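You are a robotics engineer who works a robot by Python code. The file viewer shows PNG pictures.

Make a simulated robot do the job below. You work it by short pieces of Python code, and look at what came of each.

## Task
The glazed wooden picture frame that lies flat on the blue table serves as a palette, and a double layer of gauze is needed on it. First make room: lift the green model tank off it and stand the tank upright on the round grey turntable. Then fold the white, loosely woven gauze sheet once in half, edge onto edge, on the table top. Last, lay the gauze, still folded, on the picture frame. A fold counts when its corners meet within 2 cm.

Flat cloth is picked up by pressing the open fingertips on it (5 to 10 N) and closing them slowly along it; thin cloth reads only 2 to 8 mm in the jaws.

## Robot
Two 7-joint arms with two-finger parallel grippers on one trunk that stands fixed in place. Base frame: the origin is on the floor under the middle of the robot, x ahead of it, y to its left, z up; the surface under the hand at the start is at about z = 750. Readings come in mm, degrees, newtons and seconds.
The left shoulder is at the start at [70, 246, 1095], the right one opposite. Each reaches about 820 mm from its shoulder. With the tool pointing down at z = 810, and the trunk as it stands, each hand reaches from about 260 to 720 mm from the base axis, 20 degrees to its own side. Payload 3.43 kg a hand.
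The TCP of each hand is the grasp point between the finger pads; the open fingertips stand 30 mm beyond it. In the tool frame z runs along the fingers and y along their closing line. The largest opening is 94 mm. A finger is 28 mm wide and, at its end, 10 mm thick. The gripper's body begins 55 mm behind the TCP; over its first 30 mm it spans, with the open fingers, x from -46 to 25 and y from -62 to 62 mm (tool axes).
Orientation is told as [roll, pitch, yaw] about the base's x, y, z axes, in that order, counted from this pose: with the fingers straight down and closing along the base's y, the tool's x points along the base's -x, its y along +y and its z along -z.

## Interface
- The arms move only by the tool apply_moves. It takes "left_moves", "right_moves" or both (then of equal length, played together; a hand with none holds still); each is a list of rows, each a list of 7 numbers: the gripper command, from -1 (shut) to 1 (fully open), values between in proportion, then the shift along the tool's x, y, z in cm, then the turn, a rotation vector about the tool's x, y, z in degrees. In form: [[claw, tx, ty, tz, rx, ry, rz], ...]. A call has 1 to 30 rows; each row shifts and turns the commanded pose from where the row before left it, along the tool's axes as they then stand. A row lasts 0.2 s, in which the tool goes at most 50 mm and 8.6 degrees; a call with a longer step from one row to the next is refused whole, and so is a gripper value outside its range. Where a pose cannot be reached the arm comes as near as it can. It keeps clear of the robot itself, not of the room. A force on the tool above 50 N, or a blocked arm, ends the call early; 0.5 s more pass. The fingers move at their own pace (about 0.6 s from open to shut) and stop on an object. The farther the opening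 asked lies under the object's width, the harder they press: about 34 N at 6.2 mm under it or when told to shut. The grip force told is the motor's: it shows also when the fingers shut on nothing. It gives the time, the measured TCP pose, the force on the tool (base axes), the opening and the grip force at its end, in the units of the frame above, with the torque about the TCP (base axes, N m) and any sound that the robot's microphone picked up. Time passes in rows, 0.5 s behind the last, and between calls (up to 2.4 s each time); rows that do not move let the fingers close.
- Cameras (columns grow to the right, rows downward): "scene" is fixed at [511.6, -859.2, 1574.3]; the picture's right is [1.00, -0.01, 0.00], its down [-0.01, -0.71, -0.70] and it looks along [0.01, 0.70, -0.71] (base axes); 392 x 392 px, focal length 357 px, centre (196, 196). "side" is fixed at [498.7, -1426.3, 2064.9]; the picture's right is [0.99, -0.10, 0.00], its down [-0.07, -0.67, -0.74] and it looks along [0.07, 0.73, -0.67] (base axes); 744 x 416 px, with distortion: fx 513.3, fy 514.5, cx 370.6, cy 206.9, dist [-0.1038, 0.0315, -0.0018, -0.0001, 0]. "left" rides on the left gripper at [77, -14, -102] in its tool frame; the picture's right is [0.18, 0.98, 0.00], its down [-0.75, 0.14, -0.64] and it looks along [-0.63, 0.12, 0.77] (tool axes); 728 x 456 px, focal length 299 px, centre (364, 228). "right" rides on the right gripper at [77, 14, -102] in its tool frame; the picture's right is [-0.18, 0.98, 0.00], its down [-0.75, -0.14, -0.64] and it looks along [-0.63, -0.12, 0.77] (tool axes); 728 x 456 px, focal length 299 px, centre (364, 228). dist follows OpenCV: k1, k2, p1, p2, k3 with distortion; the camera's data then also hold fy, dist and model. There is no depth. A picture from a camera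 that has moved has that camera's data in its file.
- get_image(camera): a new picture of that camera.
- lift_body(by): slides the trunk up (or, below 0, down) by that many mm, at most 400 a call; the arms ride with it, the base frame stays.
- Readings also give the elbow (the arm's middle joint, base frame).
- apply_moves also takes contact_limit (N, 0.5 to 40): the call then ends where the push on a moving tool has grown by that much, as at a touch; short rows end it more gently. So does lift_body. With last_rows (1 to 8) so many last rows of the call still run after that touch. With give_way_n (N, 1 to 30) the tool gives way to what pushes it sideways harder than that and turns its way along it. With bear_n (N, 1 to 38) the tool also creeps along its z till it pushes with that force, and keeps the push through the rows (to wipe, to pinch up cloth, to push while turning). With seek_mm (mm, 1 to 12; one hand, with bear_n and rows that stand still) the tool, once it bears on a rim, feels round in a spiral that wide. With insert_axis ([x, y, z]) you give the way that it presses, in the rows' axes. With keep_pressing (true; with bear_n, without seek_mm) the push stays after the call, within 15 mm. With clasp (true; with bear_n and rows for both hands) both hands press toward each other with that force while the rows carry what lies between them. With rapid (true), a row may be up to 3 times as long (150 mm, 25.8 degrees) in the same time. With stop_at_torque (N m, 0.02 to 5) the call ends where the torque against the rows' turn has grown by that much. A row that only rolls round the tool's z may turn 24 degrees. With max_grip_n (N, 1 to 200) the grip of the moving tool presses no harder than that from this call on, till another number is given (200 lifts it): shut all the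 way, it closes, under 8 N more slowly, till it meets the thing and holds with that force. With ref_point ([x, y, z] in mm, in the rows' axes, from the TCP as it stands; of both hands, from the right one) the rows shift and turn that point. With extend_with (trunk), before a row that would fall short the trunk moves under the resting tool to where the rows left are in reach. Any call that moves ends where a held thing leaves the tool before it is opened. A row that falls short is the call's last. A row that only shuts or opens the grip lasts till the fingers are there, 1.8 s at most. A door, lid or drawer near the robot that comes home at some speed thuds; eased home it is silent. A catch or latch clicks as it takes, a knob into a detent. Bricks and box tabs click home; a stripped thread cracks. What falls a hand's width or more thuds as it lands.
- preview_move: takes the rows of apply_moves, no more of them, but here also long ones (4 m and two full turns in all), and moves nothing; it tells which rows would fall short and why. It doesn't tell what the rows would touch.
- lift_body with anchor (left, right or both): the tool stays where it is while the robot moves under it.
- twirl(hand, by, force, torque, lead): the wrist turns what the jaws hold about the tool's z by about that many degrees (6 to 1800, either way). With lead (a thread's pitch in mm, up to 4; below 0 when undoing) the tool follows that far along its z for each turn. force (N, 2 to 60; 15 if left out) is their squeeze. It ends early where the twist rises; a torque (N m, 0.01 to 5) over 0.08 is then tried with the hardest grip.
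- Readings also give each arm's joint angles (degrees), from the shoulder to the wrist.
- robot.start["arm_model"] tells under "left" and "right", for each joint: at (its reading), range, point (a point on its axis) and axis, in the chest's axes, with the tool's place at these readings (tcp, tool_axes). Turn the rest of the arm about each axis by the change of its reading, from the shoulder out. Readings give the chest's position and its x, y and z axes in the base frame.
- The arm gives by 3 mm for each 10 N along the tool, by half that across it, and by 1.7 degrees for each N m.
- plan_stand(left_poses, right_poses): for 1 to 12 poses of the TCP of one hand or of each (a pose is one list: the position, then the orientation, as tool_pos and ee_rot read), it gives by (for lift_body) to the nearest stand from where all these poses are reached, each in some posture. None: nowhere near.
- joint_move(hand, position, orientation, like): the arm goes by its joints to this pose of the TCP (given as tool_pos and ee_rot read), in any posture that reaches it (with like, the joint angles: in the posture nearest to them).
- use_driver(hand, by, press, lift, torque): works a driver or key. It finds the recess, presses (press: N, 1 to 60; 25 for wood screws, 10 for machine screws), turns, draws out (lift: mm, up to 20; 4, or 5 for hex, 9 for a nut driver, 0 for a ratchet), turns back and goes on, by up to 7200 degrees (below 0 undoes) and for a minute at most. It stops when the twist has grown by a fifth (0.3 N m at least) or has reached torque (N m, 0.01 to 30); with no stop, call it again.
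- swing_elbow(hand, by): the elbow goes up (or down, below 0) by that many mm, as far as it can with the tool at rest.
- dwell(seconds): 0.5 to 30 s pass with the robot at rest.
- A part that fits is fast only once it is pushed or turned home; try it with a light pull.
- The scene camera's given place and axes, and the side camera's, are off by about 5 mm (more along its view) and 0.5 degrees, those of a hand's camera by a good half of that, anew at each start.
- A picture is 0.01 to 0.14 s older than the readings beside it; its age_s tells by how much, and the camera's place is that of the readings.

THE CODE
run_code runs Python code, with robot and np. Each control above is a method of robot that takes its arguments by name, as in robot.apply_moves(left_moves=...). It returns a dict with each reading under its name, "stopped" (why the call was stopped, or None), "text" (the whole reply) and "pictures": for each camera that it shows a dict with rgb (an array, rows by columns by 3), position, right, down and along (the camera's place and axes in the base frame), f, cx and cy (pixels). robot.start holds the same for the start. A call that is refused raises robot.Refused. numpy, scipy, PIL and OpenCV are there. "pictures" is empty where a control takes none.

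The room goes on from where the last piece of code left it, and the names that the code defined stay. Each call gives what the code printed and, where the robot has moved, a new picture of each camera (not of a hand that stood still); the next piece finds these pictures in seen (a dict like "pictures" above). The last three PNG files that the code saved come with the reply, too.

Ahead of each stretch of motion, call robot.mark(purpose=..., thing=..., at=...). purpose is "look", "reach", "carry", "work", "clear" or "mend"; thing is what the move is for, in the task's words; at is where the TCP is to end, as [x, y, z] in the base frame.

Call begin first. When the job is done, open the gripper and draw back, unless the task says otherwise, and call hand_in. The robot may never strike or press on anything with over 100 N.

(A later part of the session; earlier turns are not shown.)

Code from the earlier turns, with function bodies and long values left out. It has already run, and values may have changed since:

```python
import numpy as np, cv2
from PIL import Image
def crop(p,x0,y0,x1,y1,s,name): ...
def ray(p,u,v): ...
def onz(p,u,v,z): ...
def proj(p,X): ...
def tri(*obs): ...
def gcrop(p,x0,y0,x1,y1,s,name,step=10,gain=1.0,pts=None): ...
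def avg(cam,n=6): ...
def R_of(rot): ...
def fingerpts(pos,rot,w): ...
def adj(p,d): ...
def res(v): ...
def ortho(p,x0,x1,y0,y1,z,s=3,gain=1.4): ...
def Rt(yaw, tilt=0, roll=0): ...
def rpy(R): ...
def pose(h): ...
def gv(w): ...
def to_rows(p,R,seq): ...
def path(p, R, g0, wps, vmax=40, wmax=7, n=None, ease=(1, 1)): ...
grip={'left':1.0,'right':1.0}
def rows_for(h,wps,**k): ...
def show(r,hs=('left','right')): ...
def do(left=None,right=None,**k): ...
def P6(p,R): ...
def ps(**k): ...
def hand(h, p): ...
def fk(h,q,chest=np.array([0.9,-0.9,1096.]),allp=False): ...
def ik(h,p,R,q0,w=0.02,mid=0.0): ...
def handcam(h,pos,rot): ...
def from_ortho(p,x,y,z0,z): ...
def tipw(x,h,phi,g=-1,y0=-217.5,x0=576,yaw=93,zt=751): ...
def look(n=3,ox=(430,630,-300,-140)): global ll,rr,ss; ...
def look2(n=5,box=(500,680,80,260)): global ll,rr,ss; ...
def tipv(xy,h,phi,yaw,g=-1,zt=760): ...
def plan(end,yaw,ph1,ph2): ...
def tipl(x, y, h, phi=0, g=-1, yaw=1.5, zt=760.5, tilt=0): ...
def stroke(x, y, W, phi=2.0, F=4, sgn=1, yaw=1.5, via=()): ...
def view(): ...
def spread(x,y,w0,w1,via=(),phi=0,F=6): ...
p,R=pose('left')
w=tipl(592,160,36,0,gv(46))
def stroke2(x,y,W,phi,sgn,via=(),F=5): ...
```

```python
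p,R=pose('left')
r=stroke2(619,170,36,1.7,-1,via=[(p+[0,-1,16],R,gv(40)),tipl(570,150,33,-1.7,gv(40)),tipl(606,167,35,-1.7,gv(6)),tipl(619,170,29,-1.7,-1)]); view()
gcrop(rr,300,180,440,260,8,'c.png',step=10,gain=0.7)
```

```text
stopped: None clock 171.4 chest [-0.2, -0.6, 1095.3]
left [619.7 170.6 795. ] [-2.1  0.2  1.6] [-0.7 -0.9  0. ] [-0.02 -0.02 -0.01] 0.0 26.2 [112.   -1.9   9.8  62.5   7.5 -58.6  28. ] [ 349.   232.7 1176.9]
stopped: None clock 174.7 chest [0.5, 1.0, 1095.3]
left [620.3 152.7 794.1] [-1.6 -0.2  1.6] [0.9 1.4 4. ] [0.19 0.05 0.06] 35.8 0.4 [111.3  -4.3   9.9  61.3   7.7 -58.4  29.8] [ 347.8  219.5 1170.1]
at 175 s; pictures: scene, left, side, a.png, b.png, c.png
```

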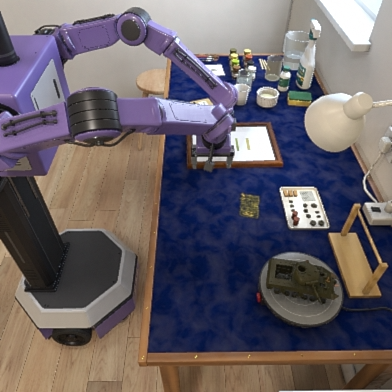

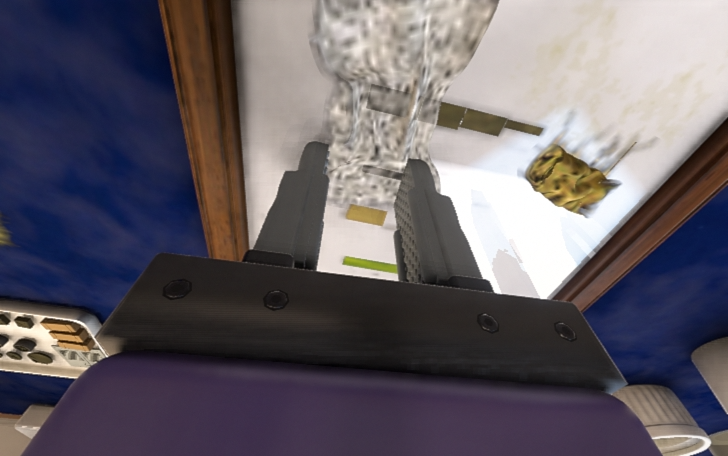

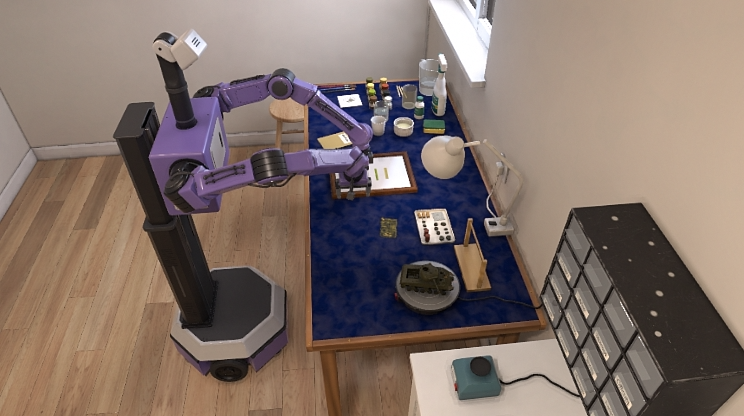

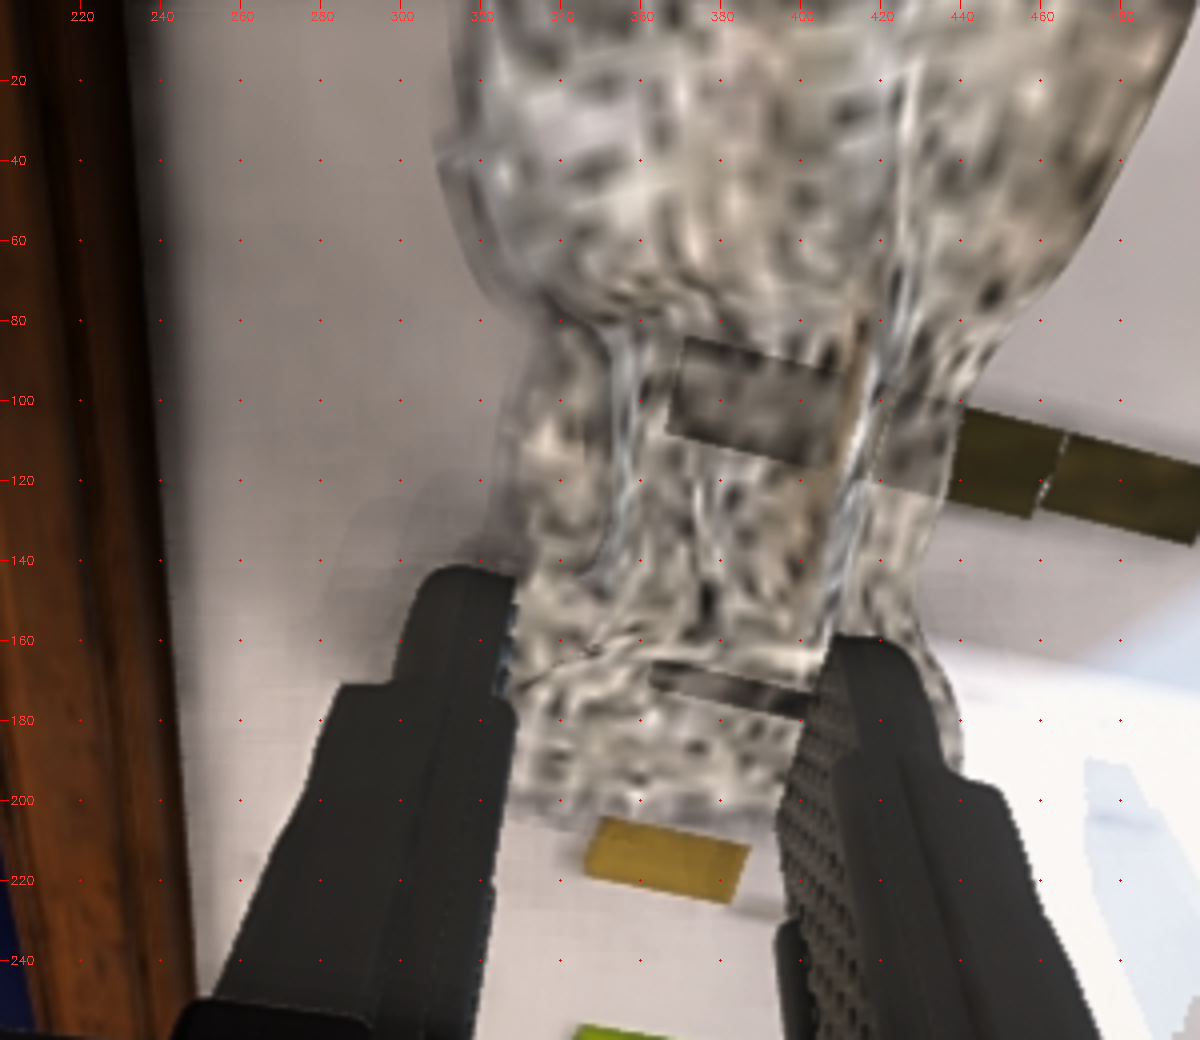

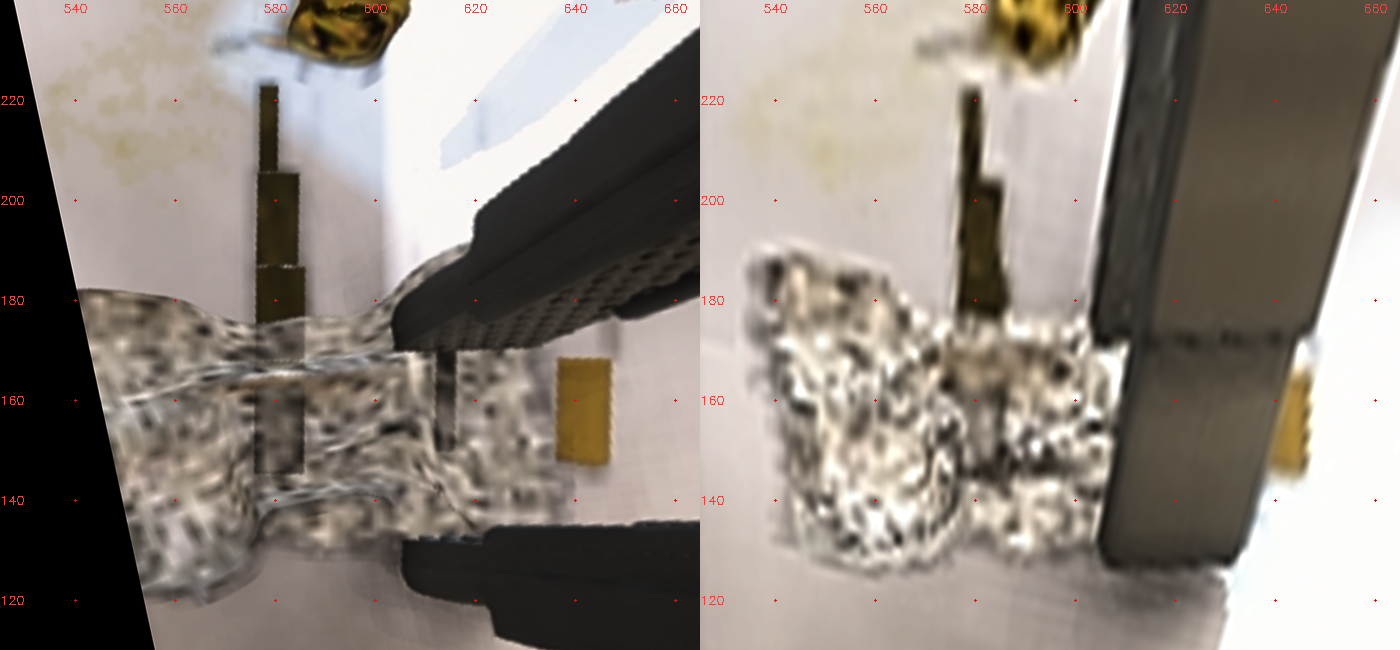

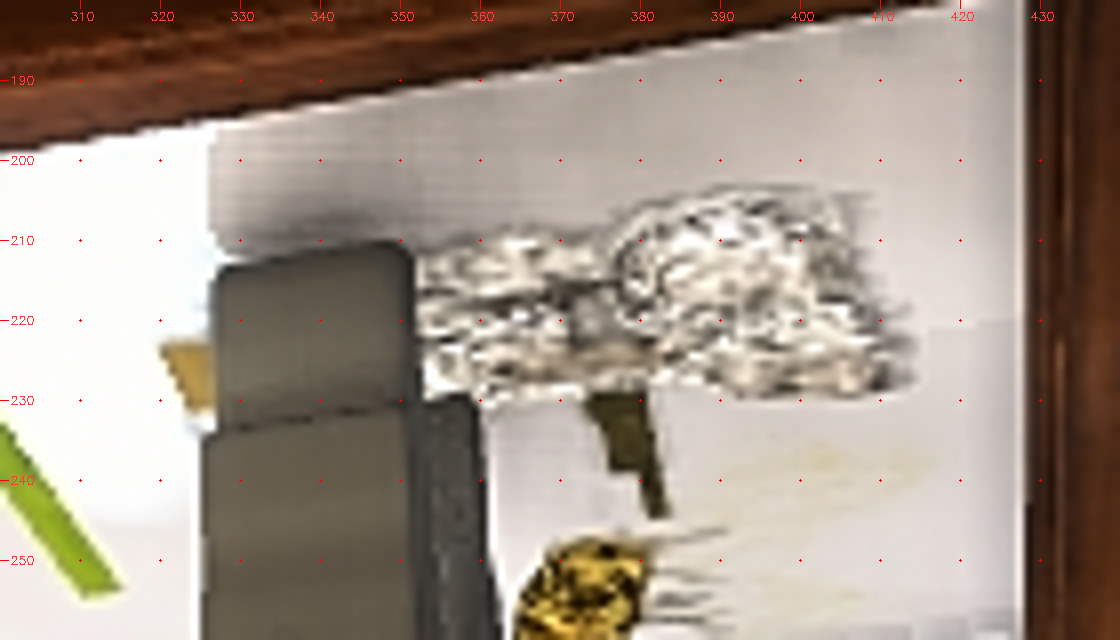

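```python
p,R=pose('left')
w=tipl(592,160,40,0,gv(60))
robot.mark(purpose='clear',thing='folded gauze',at=list(map(float,w[0])))
r=do(left=rows_for('left',[(p+[0,-1,17],R,gv(38)),w],vmax=12)); view()
gcrop(rr,300,180,440,260,8,'c.png',step=10,gain=0.7)
```

```text
stopped: None clock 176.9 chest [0.9, 0.6, 1095.3]
left [591.7 158.4 827.7] [-0.3  0.2  1.3] [-1.  -0.8  0.8] [0.01 0.03 0.04] 59.8 0.0 [121.5  -4.    9.7  74.2   6.9 -55.7  30. ] [ 332.3  220.9 1224.4]
at 177 s; pictures: scene, left, side, a.png, b.png, c.png
```

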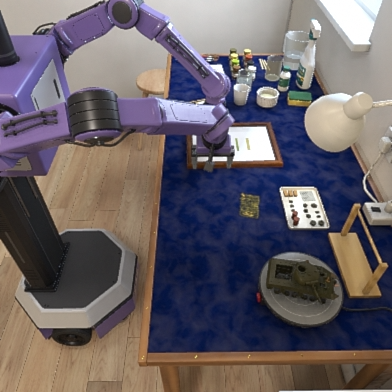

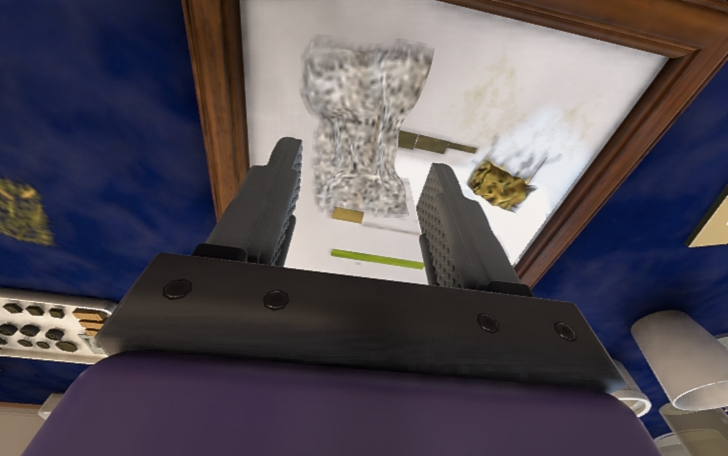

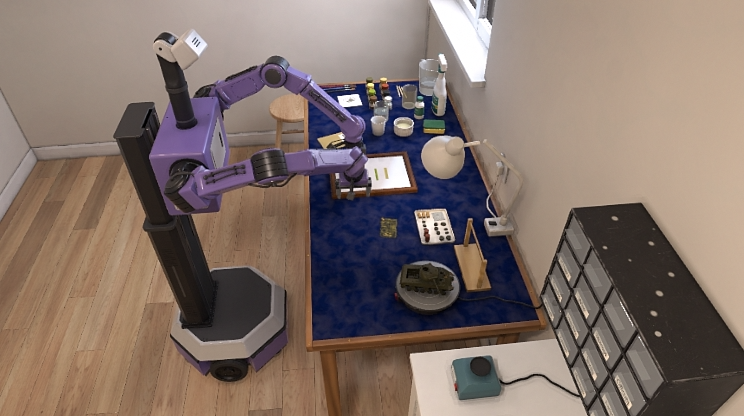

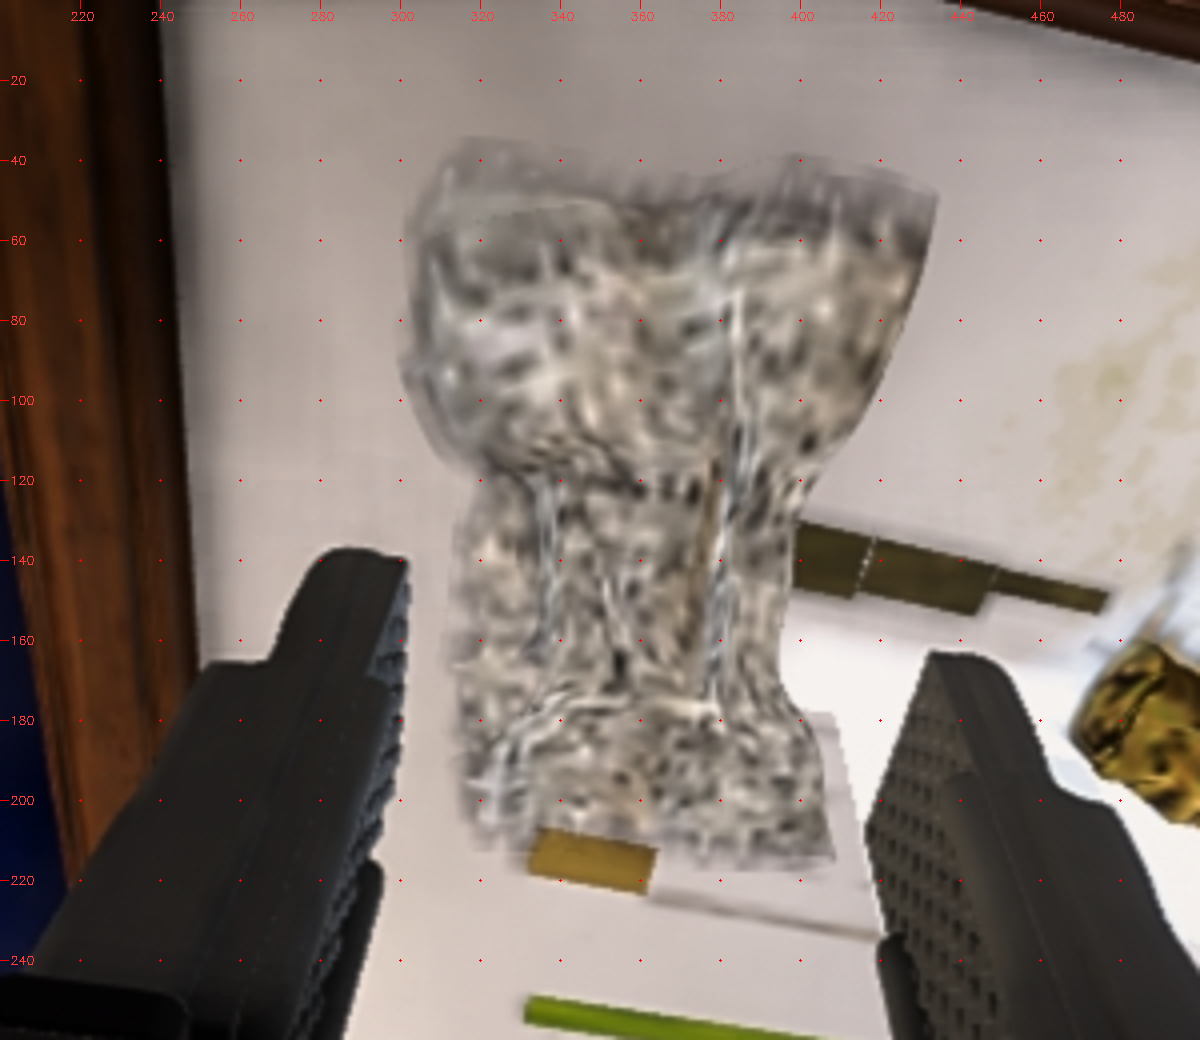

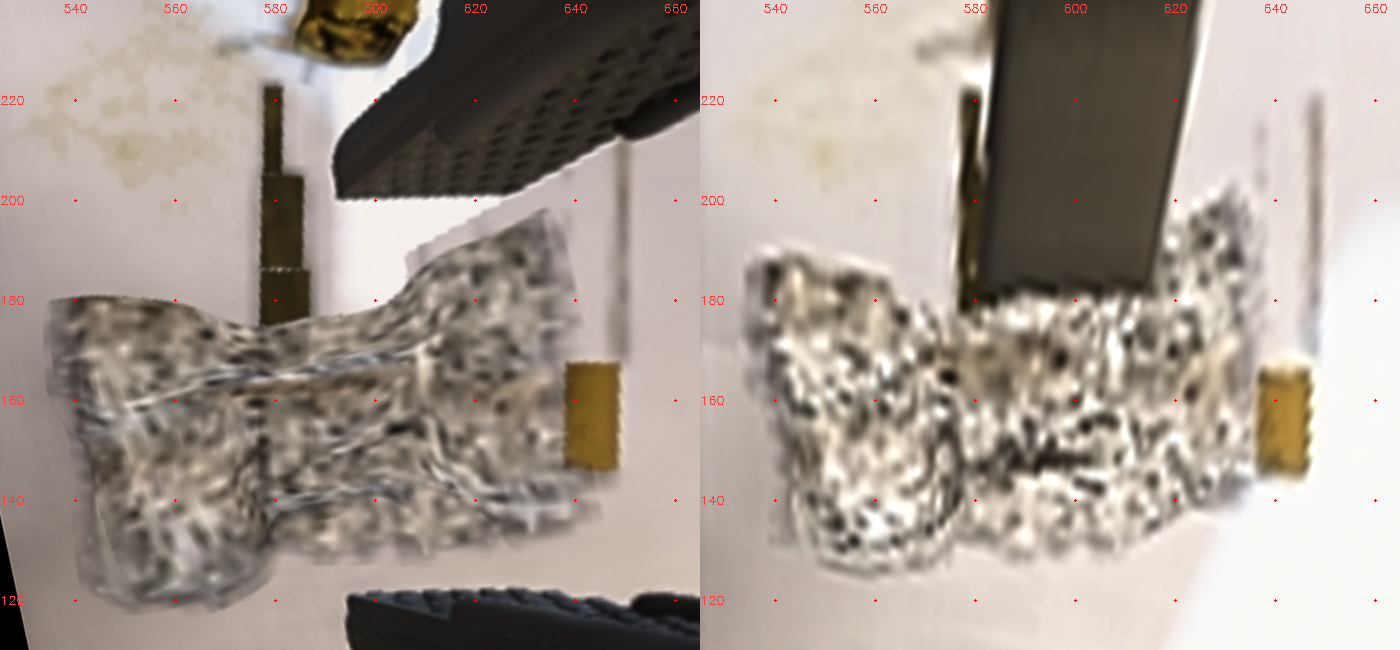

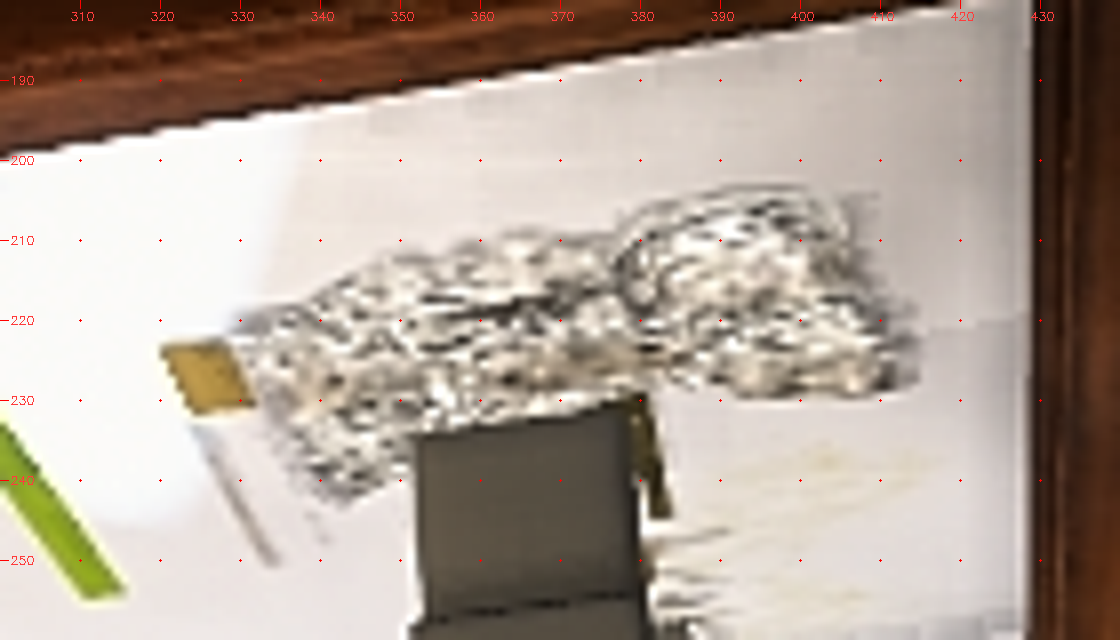

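```python
g=gv(10); yw=10
w=tipl(591,165,8,-0.3,g,yw)
robot.mark(purpose='work',thing='folded gauze',at=[593.,153.,792.])
r=do(left=rows_for('left',[tipl(591,164,33,-0.3,gv(14),7),tipl(591,165,26,-0.3,g,yw),w],vmax=7))
rows=[[g,0,0,0,0,0,0]]*6+[[gv(10+4*i),0,-0.2,0,0,0,0] for i in range(1,7)]+[[gv(34),0,0,0,0,0,0]]
r=do(left=rows,bear_n=8); view()
```

```text
stopped: None clock 178.8 chest [0.9, 0.7, 1095.3]
left [590.5 167.  797. ] [-0.4  0.2  9.9] [-0.4  1.2 -0.1] [ 0.01 -0.01 -0.03] 9.4 0.1 [117.9  -4.9   7.3  73.2   8.5 -52.3  35.2] [ 339.1  217.  1204.6]
stopped: None clock 181.6 chest [-1.2, 0.2, 1095.9]
left [590.9 155.5 792.2] [-0.1 -0.1  9.8] [-0.8  2.7  8.6] [ 0.21  0.07 -0.01] 34.4 0.5 [116.5  -6.4   7.4  71.3   8.7 -52.5  36.3] [ 342.6  211.4 1196.4]
at 182 s; pictures: scene, left, side, a.png, b.png
```

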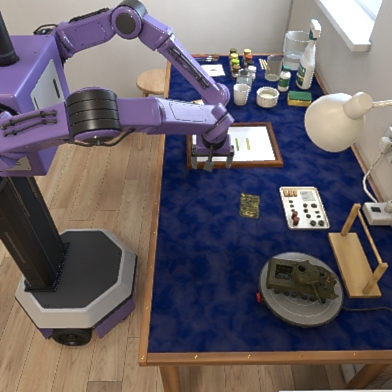

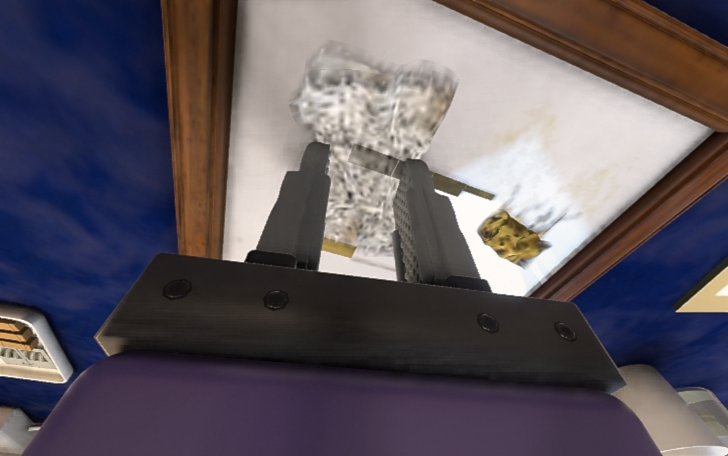

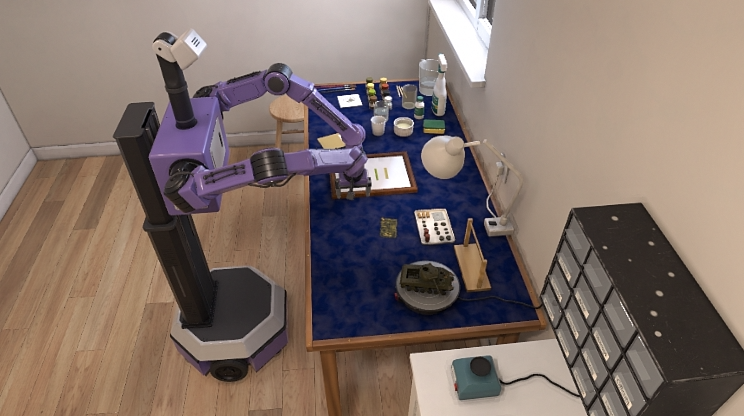

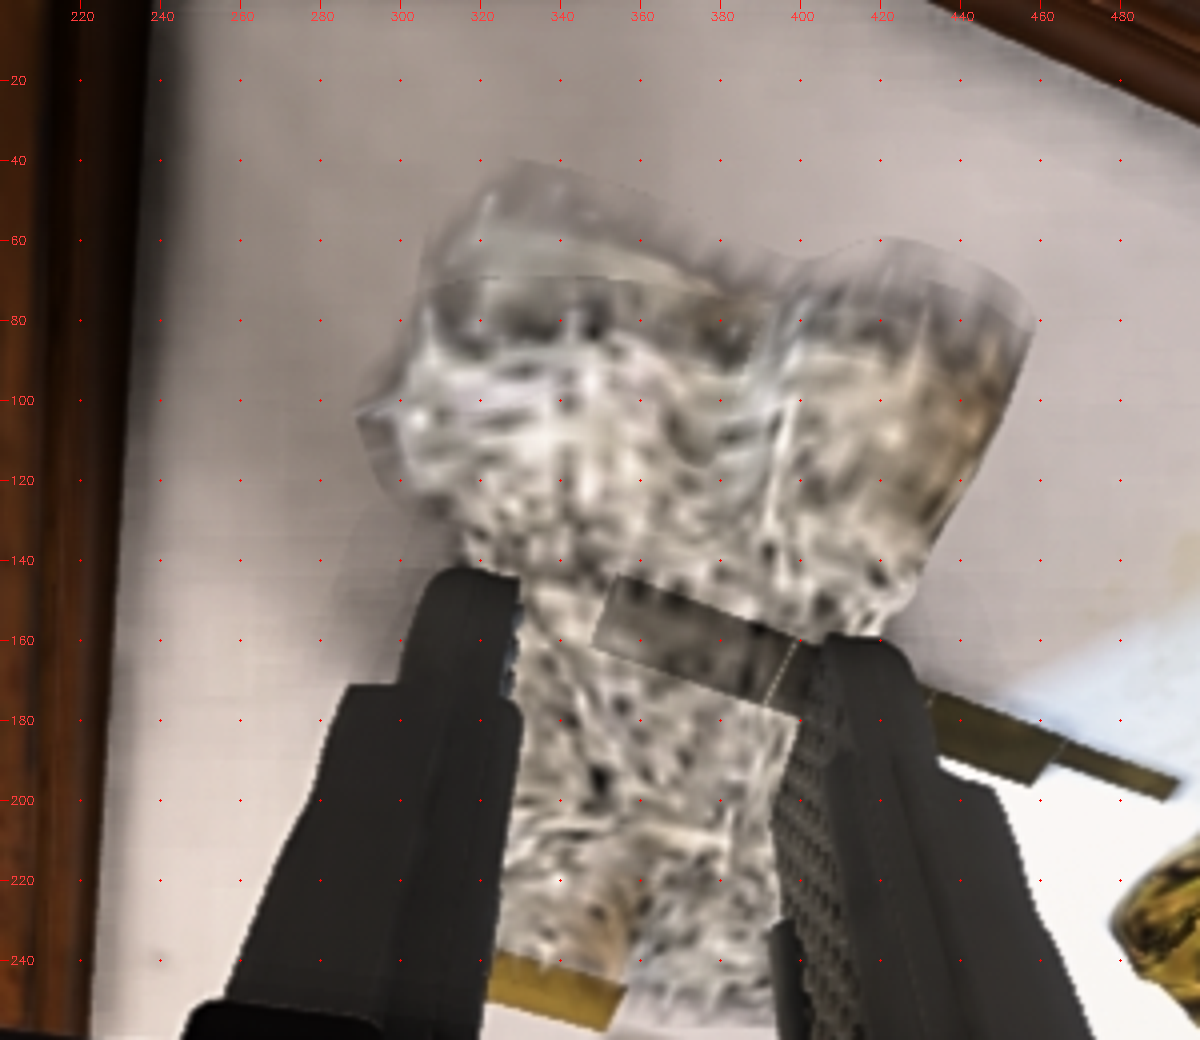

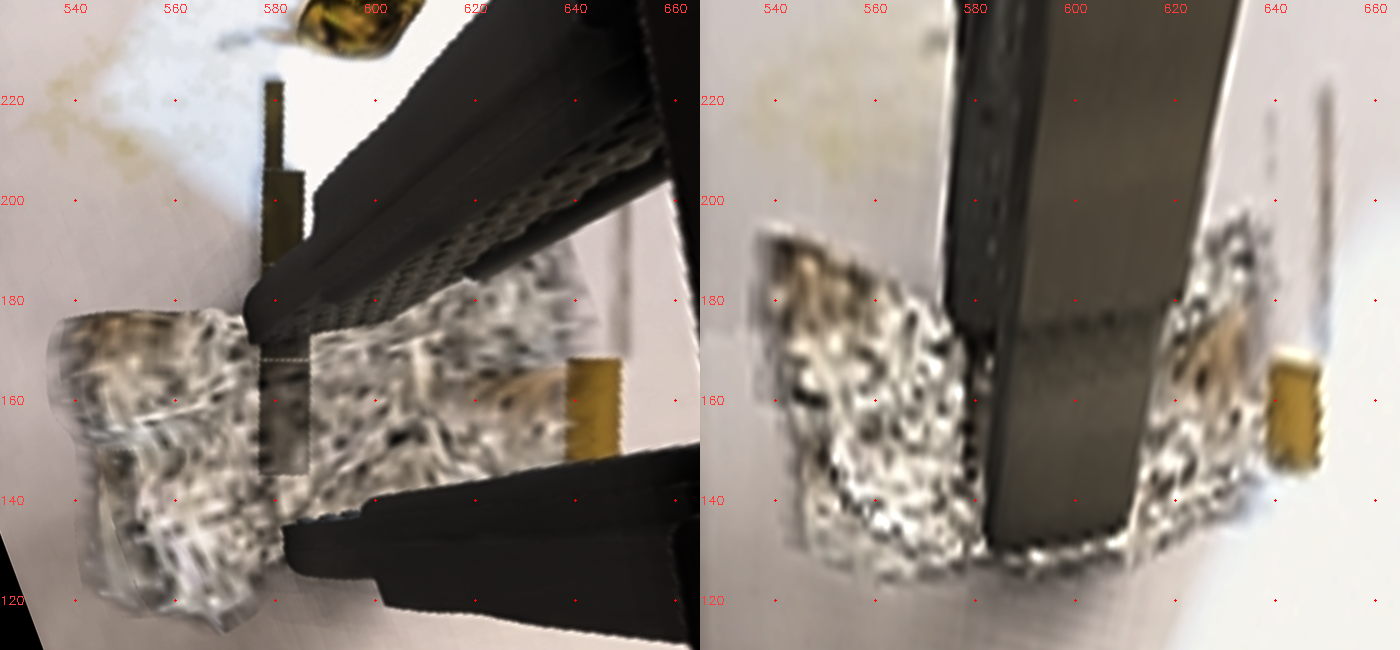

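```python
print(pose('left'),pose('right'),grip)
```

```text
(array([590.9, 155.5, 792.2]), array([[-0.9854064 , -0.17020624,  0.00201693],
       [-0.17020924,  0.98540692, -0.00142279],
       [-0.00174533, -0.00174533, -0.99999695]])) (array([573.3, -45.1, 886.1]), array([[ 6.56853356e-03, -9.99978235e-01, -6.19528159e-04],
       [-9.40857840e-01, -6.39005517e-03,  3.38741334e-01],
       [-3.38737920e-01, -1.64214589e-03, -9.40879336e-01]])) {'left': -0.276595744680851, 'right': 1.0}
at 182 s; pictures: none, as the robot has not moved
```

```python
robot.mark(purpose='clear',thing='gauze sheet',at=[592,160,850])
p,R=pose('left')
wps=[(p+np.array([0,-1,20]),R,gv(36)),tipl(592,160,60,0,gv(60),yaw=9.8)]
rows=rows_for('left',wps)
print(np.round(rows,2))
r=do(left=rows)
view()
```

```text
[[-0.27  0.01 -0.07 -0.88  0.    0.    0.  ]
 [-0.17 -0.01  0.   -2.06 -0.01  0.01 -0.  ]
 [ 0.11 -0.12  0.28 -2.04 -0.06  0.06 -0.  ]
 [ 0.28 -0.07  0.2  -0.86 -0.04  0.04 -0.  ]]
stopped: None clock 182.9 chest [0.9, -0.2, 1094.4]
left [594.3 159.3 844.8] [-0.4  0.4  9.7] [ 0.  -1.  -0.4] [ 0.    0.01 -0.02] 60.2 0.0 [123.4  -5.    8.4  73.6  10.7 -58.5  37.4] [ 326.7  217.3 1230.3]
at 183 s; pictures: scene, left, side, a.png, b.png
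```

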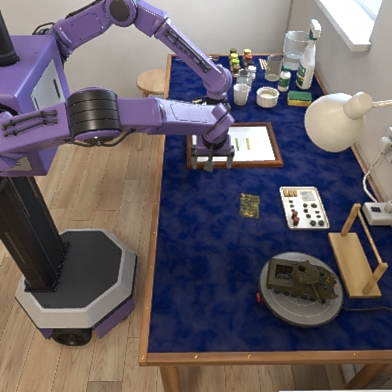

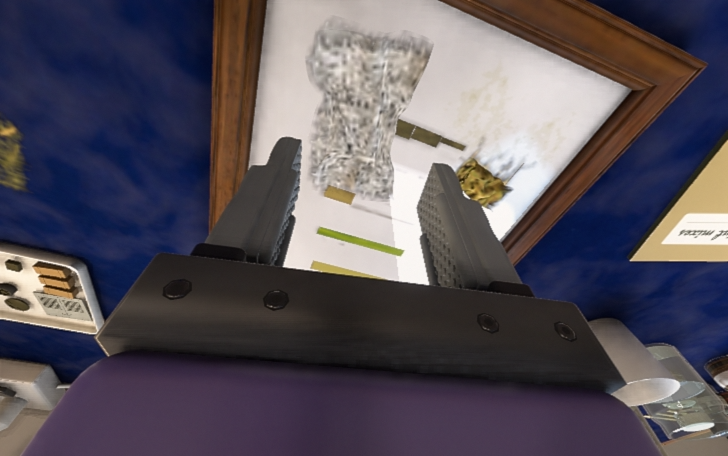

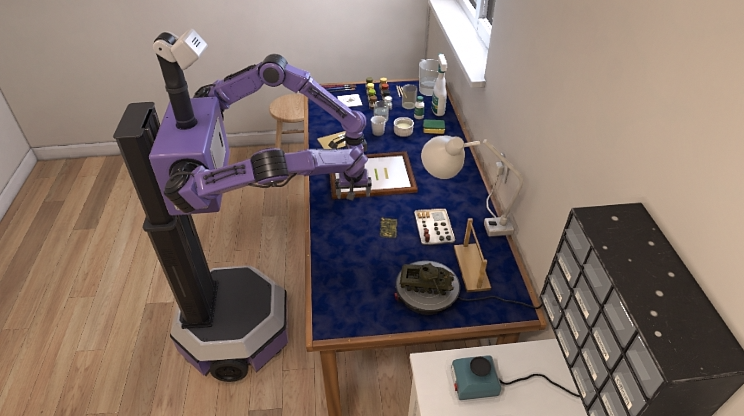

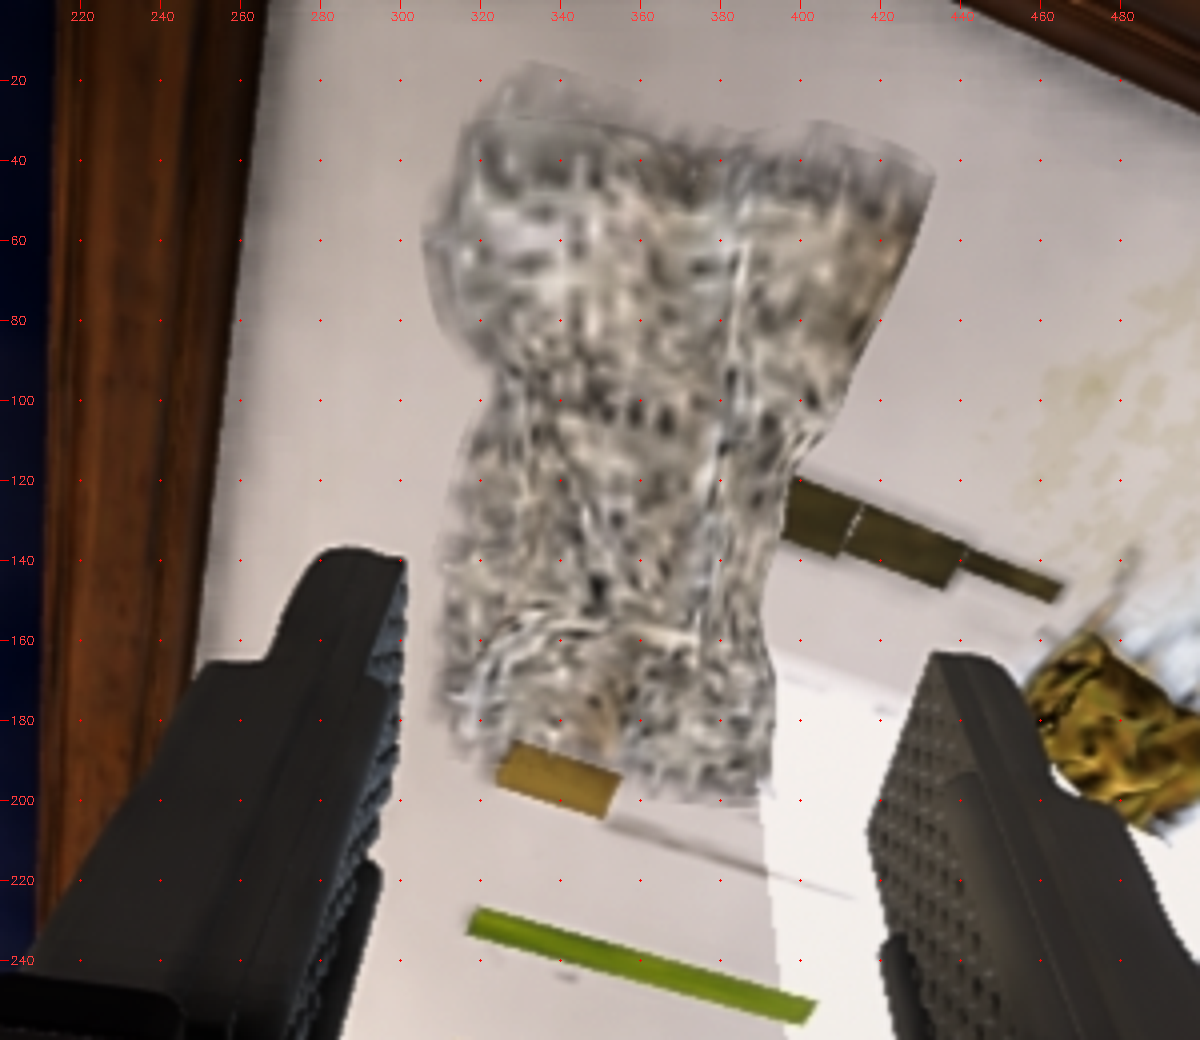

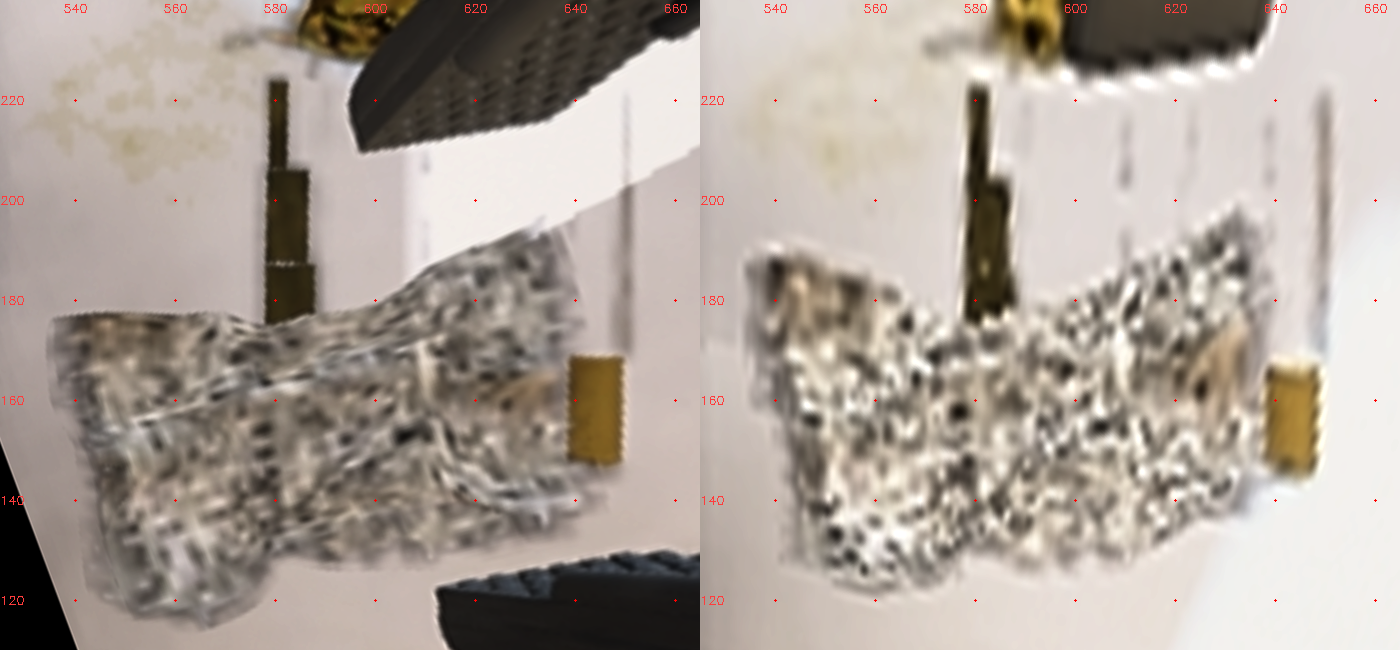

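```python
look2(16)
Image.fromarray(np.clip(rr['rgb'],0,255).astype('uint8')).save('c.png')
import numpy as np
def proj_(c,P):
    d=np.array(P)-c['position']; z=d@np.array(c['along'])
    return c['cx']+c['f']*(d@np.array(c['right']))/z, c['cy']+c['f']*(d@np.array(c['down']))/z
for P in ([536,117,762],[645,117,762],[536,197,762],[645,197,762]): print(proj_(rr,P))
```

```text
(np.float64(412.78236327275425), np.float64(195.05150675893984))
(np.float64(314.94112755468757), np.float64(209.3655781484909))
(np.float64(414.28608865546903), np.float64(231.09283069383858))
(np.float64(333.02936711996654), np.float64(241.88473088026518))
at 183 s; pictures: c.png
```

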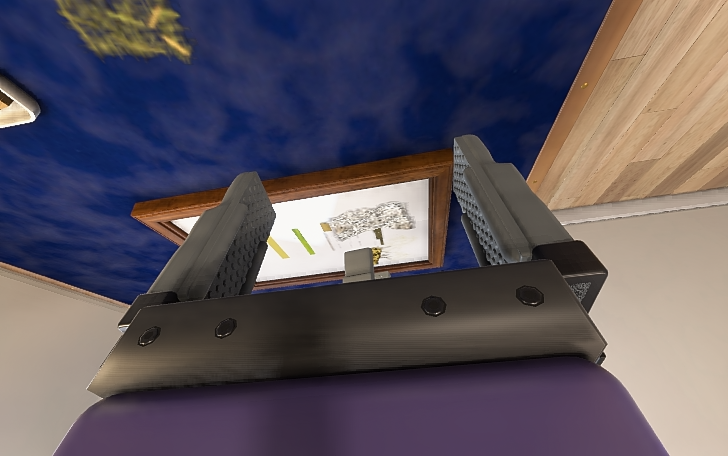

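```python
gcrop(rr,310,185,430,255,10,'a.png',step=10,gain=0.5)
gcrop(ll,290,5,400,105,10,'b.png',step=10,gain=0.6)
gcrop(ll,295,125,405,215,10,'c.png',step=10,gain=0.6)
```

```text
at 183 s; pictures: a.png, b.png, c.png
```

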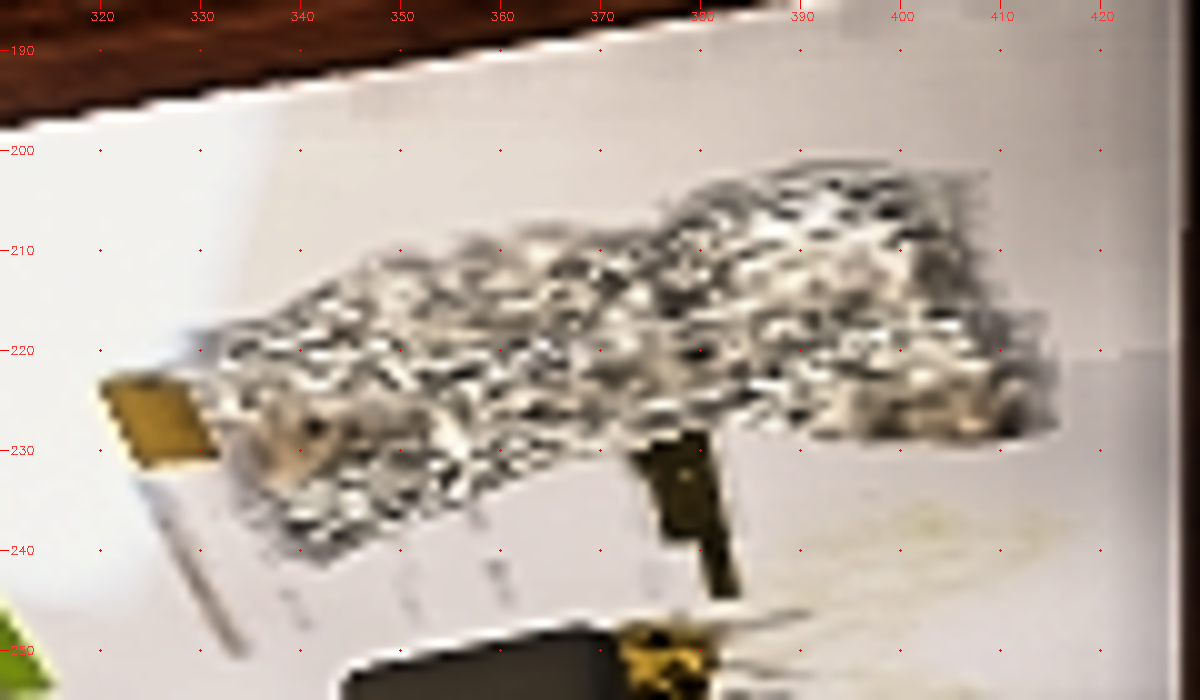

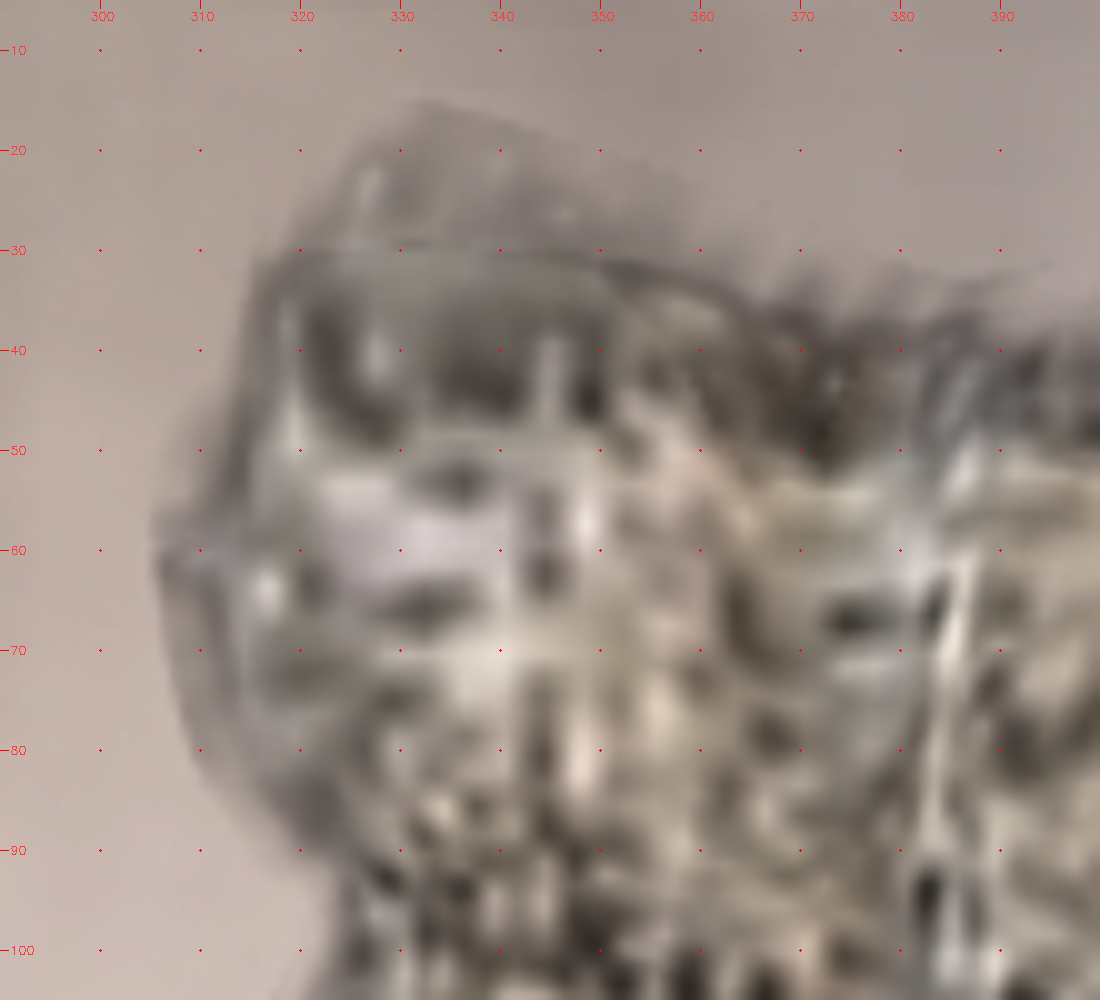

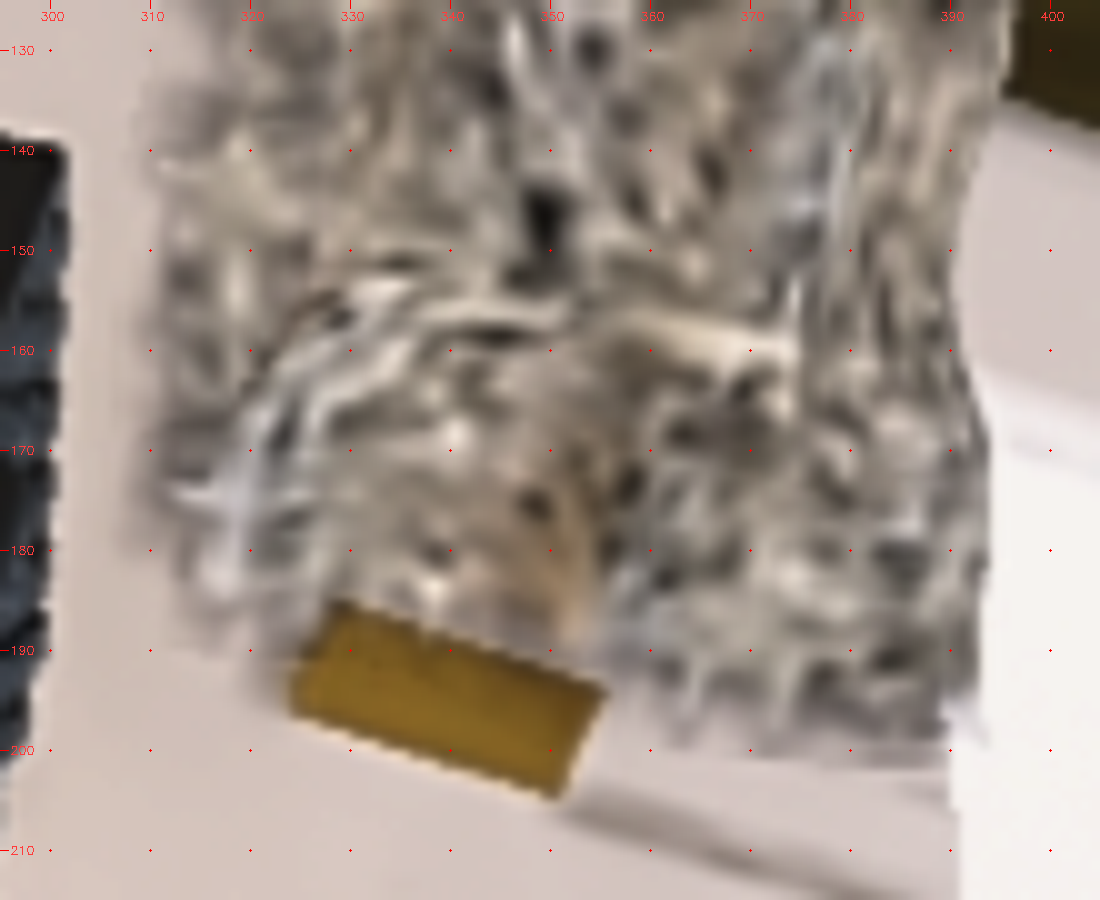

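```python
import os
print([f for f in os.listdir('.')][:80])
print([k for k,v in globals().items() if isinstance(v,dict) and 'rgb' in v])
print('near top corner',tri((ll,317,31),(rr,401,202)))
print('near bottom corner',tri((ll,331,15),(rr,408.5,202.5)))
print('near fold',tri((ll,433,44),(rr,415,228)))
print('far fold',tri((ll,393,199),(rr,341,241)))
print('stain',tri((ll,350,178),(rr,339,229)))
print('far corner',tri((ll,314,186),(rr,331,218)))
for u,v in ((310,178),(314,188),(322,196),(318,183),(350,157),(333,153),(322,168)):
    print((u,v),onz(ll,u,v,762).round(1),onz(ll,u,v,770).round(1))
ims=[]
for z in (762,768,774):
    ims.append(np.vstack([ortho(ll,570,660,115,205,z,5,gain=0.6),ortho(rr,570,660,115,205,z,5,gain=0.6)]))
Image.fromarray(np.hstack(ims)).save('a.png')
```

```text
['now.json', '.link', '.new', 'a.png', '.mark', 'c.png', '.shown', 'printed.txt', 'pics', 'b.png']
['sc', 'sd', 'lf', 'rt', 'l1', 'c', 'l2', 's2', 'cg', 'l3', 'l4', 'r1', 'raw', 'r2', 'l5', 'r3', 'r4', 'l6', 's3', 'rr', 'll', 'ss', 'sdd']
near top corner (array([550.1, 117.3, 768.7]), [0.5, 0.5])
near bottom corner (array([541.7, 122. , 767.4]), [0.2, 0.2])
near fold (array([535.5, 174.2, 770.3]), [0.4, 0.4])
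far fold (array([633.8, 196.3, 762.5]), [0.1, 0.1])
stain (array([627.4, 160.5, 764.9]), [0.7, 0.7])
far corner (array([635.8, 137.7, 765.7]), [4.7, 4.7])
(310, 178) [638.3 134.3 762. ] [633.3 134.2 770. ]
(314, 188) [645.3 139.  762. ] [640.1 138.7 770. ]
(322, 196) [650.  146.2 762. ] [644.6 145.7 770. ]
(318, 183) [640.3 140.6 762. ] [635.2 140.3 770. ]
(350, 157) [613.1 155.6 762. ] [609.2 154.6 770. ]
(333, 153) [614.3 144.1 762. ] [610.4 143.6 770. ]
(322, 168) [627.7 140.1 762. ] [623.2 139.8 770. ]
at 183 s; pictures: a.png
```

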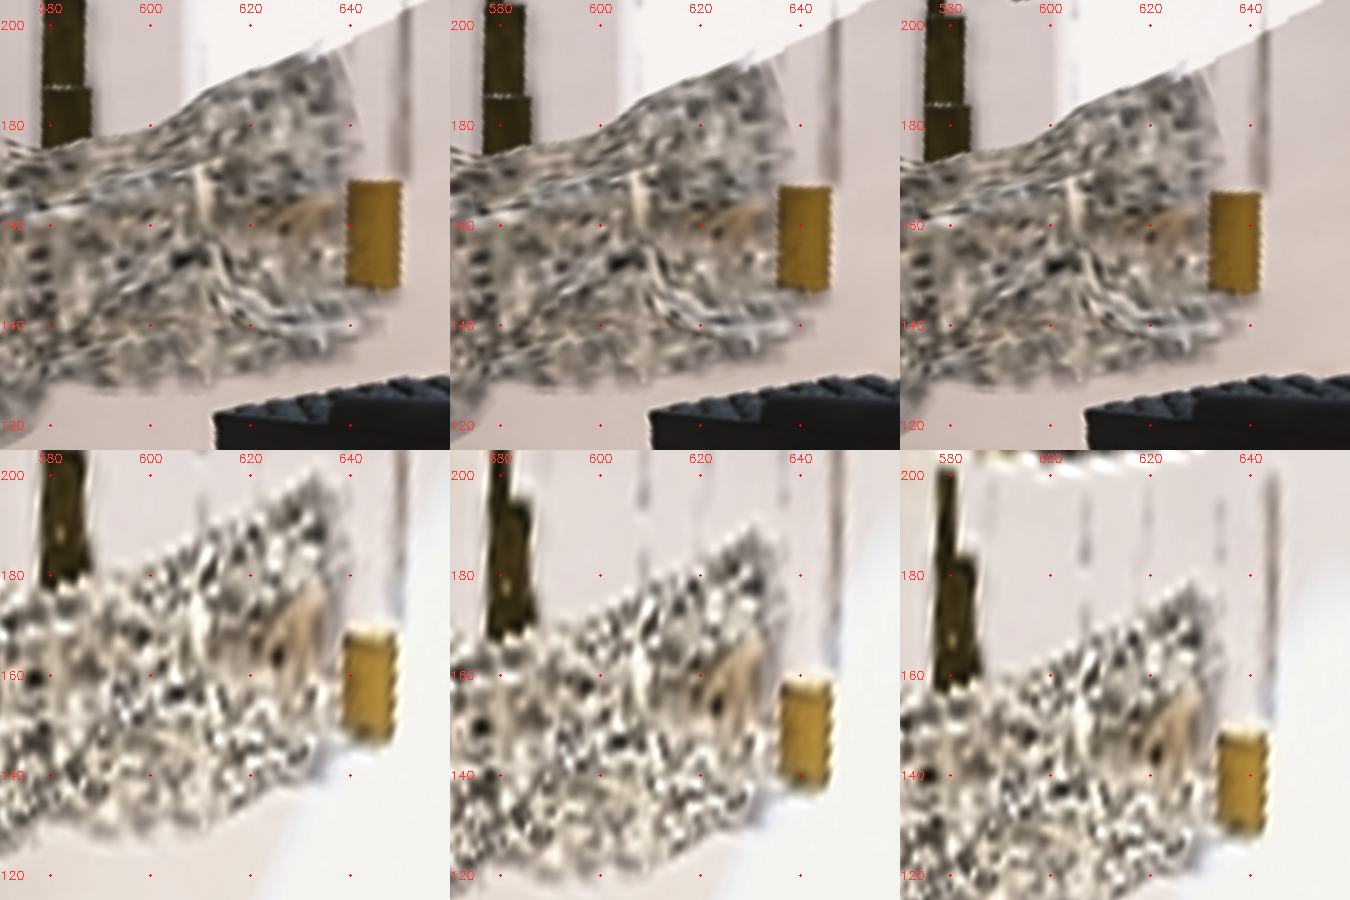

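```python
names=['l3','l4','r1','r2','l5','r3','r4','l6']
T=[]
for n in names:
    a=np.asarray(globals()[n]['rgb']).clip(0,255).astype('uint8')
    a=np.array(Image.fromarray(a).resize((546,342))); cv2.putText(a,n,(10,25),0,0.8,(255,0,0),2); T.append(a)
T.append(np.zeros_like(T[0]))
Image.fromarray(np.vstack([np.hstack(T[i:i+3]) for i in (0,3,6)])).save('a.png')
```

```text
at 183 s; pictures: a.png
```

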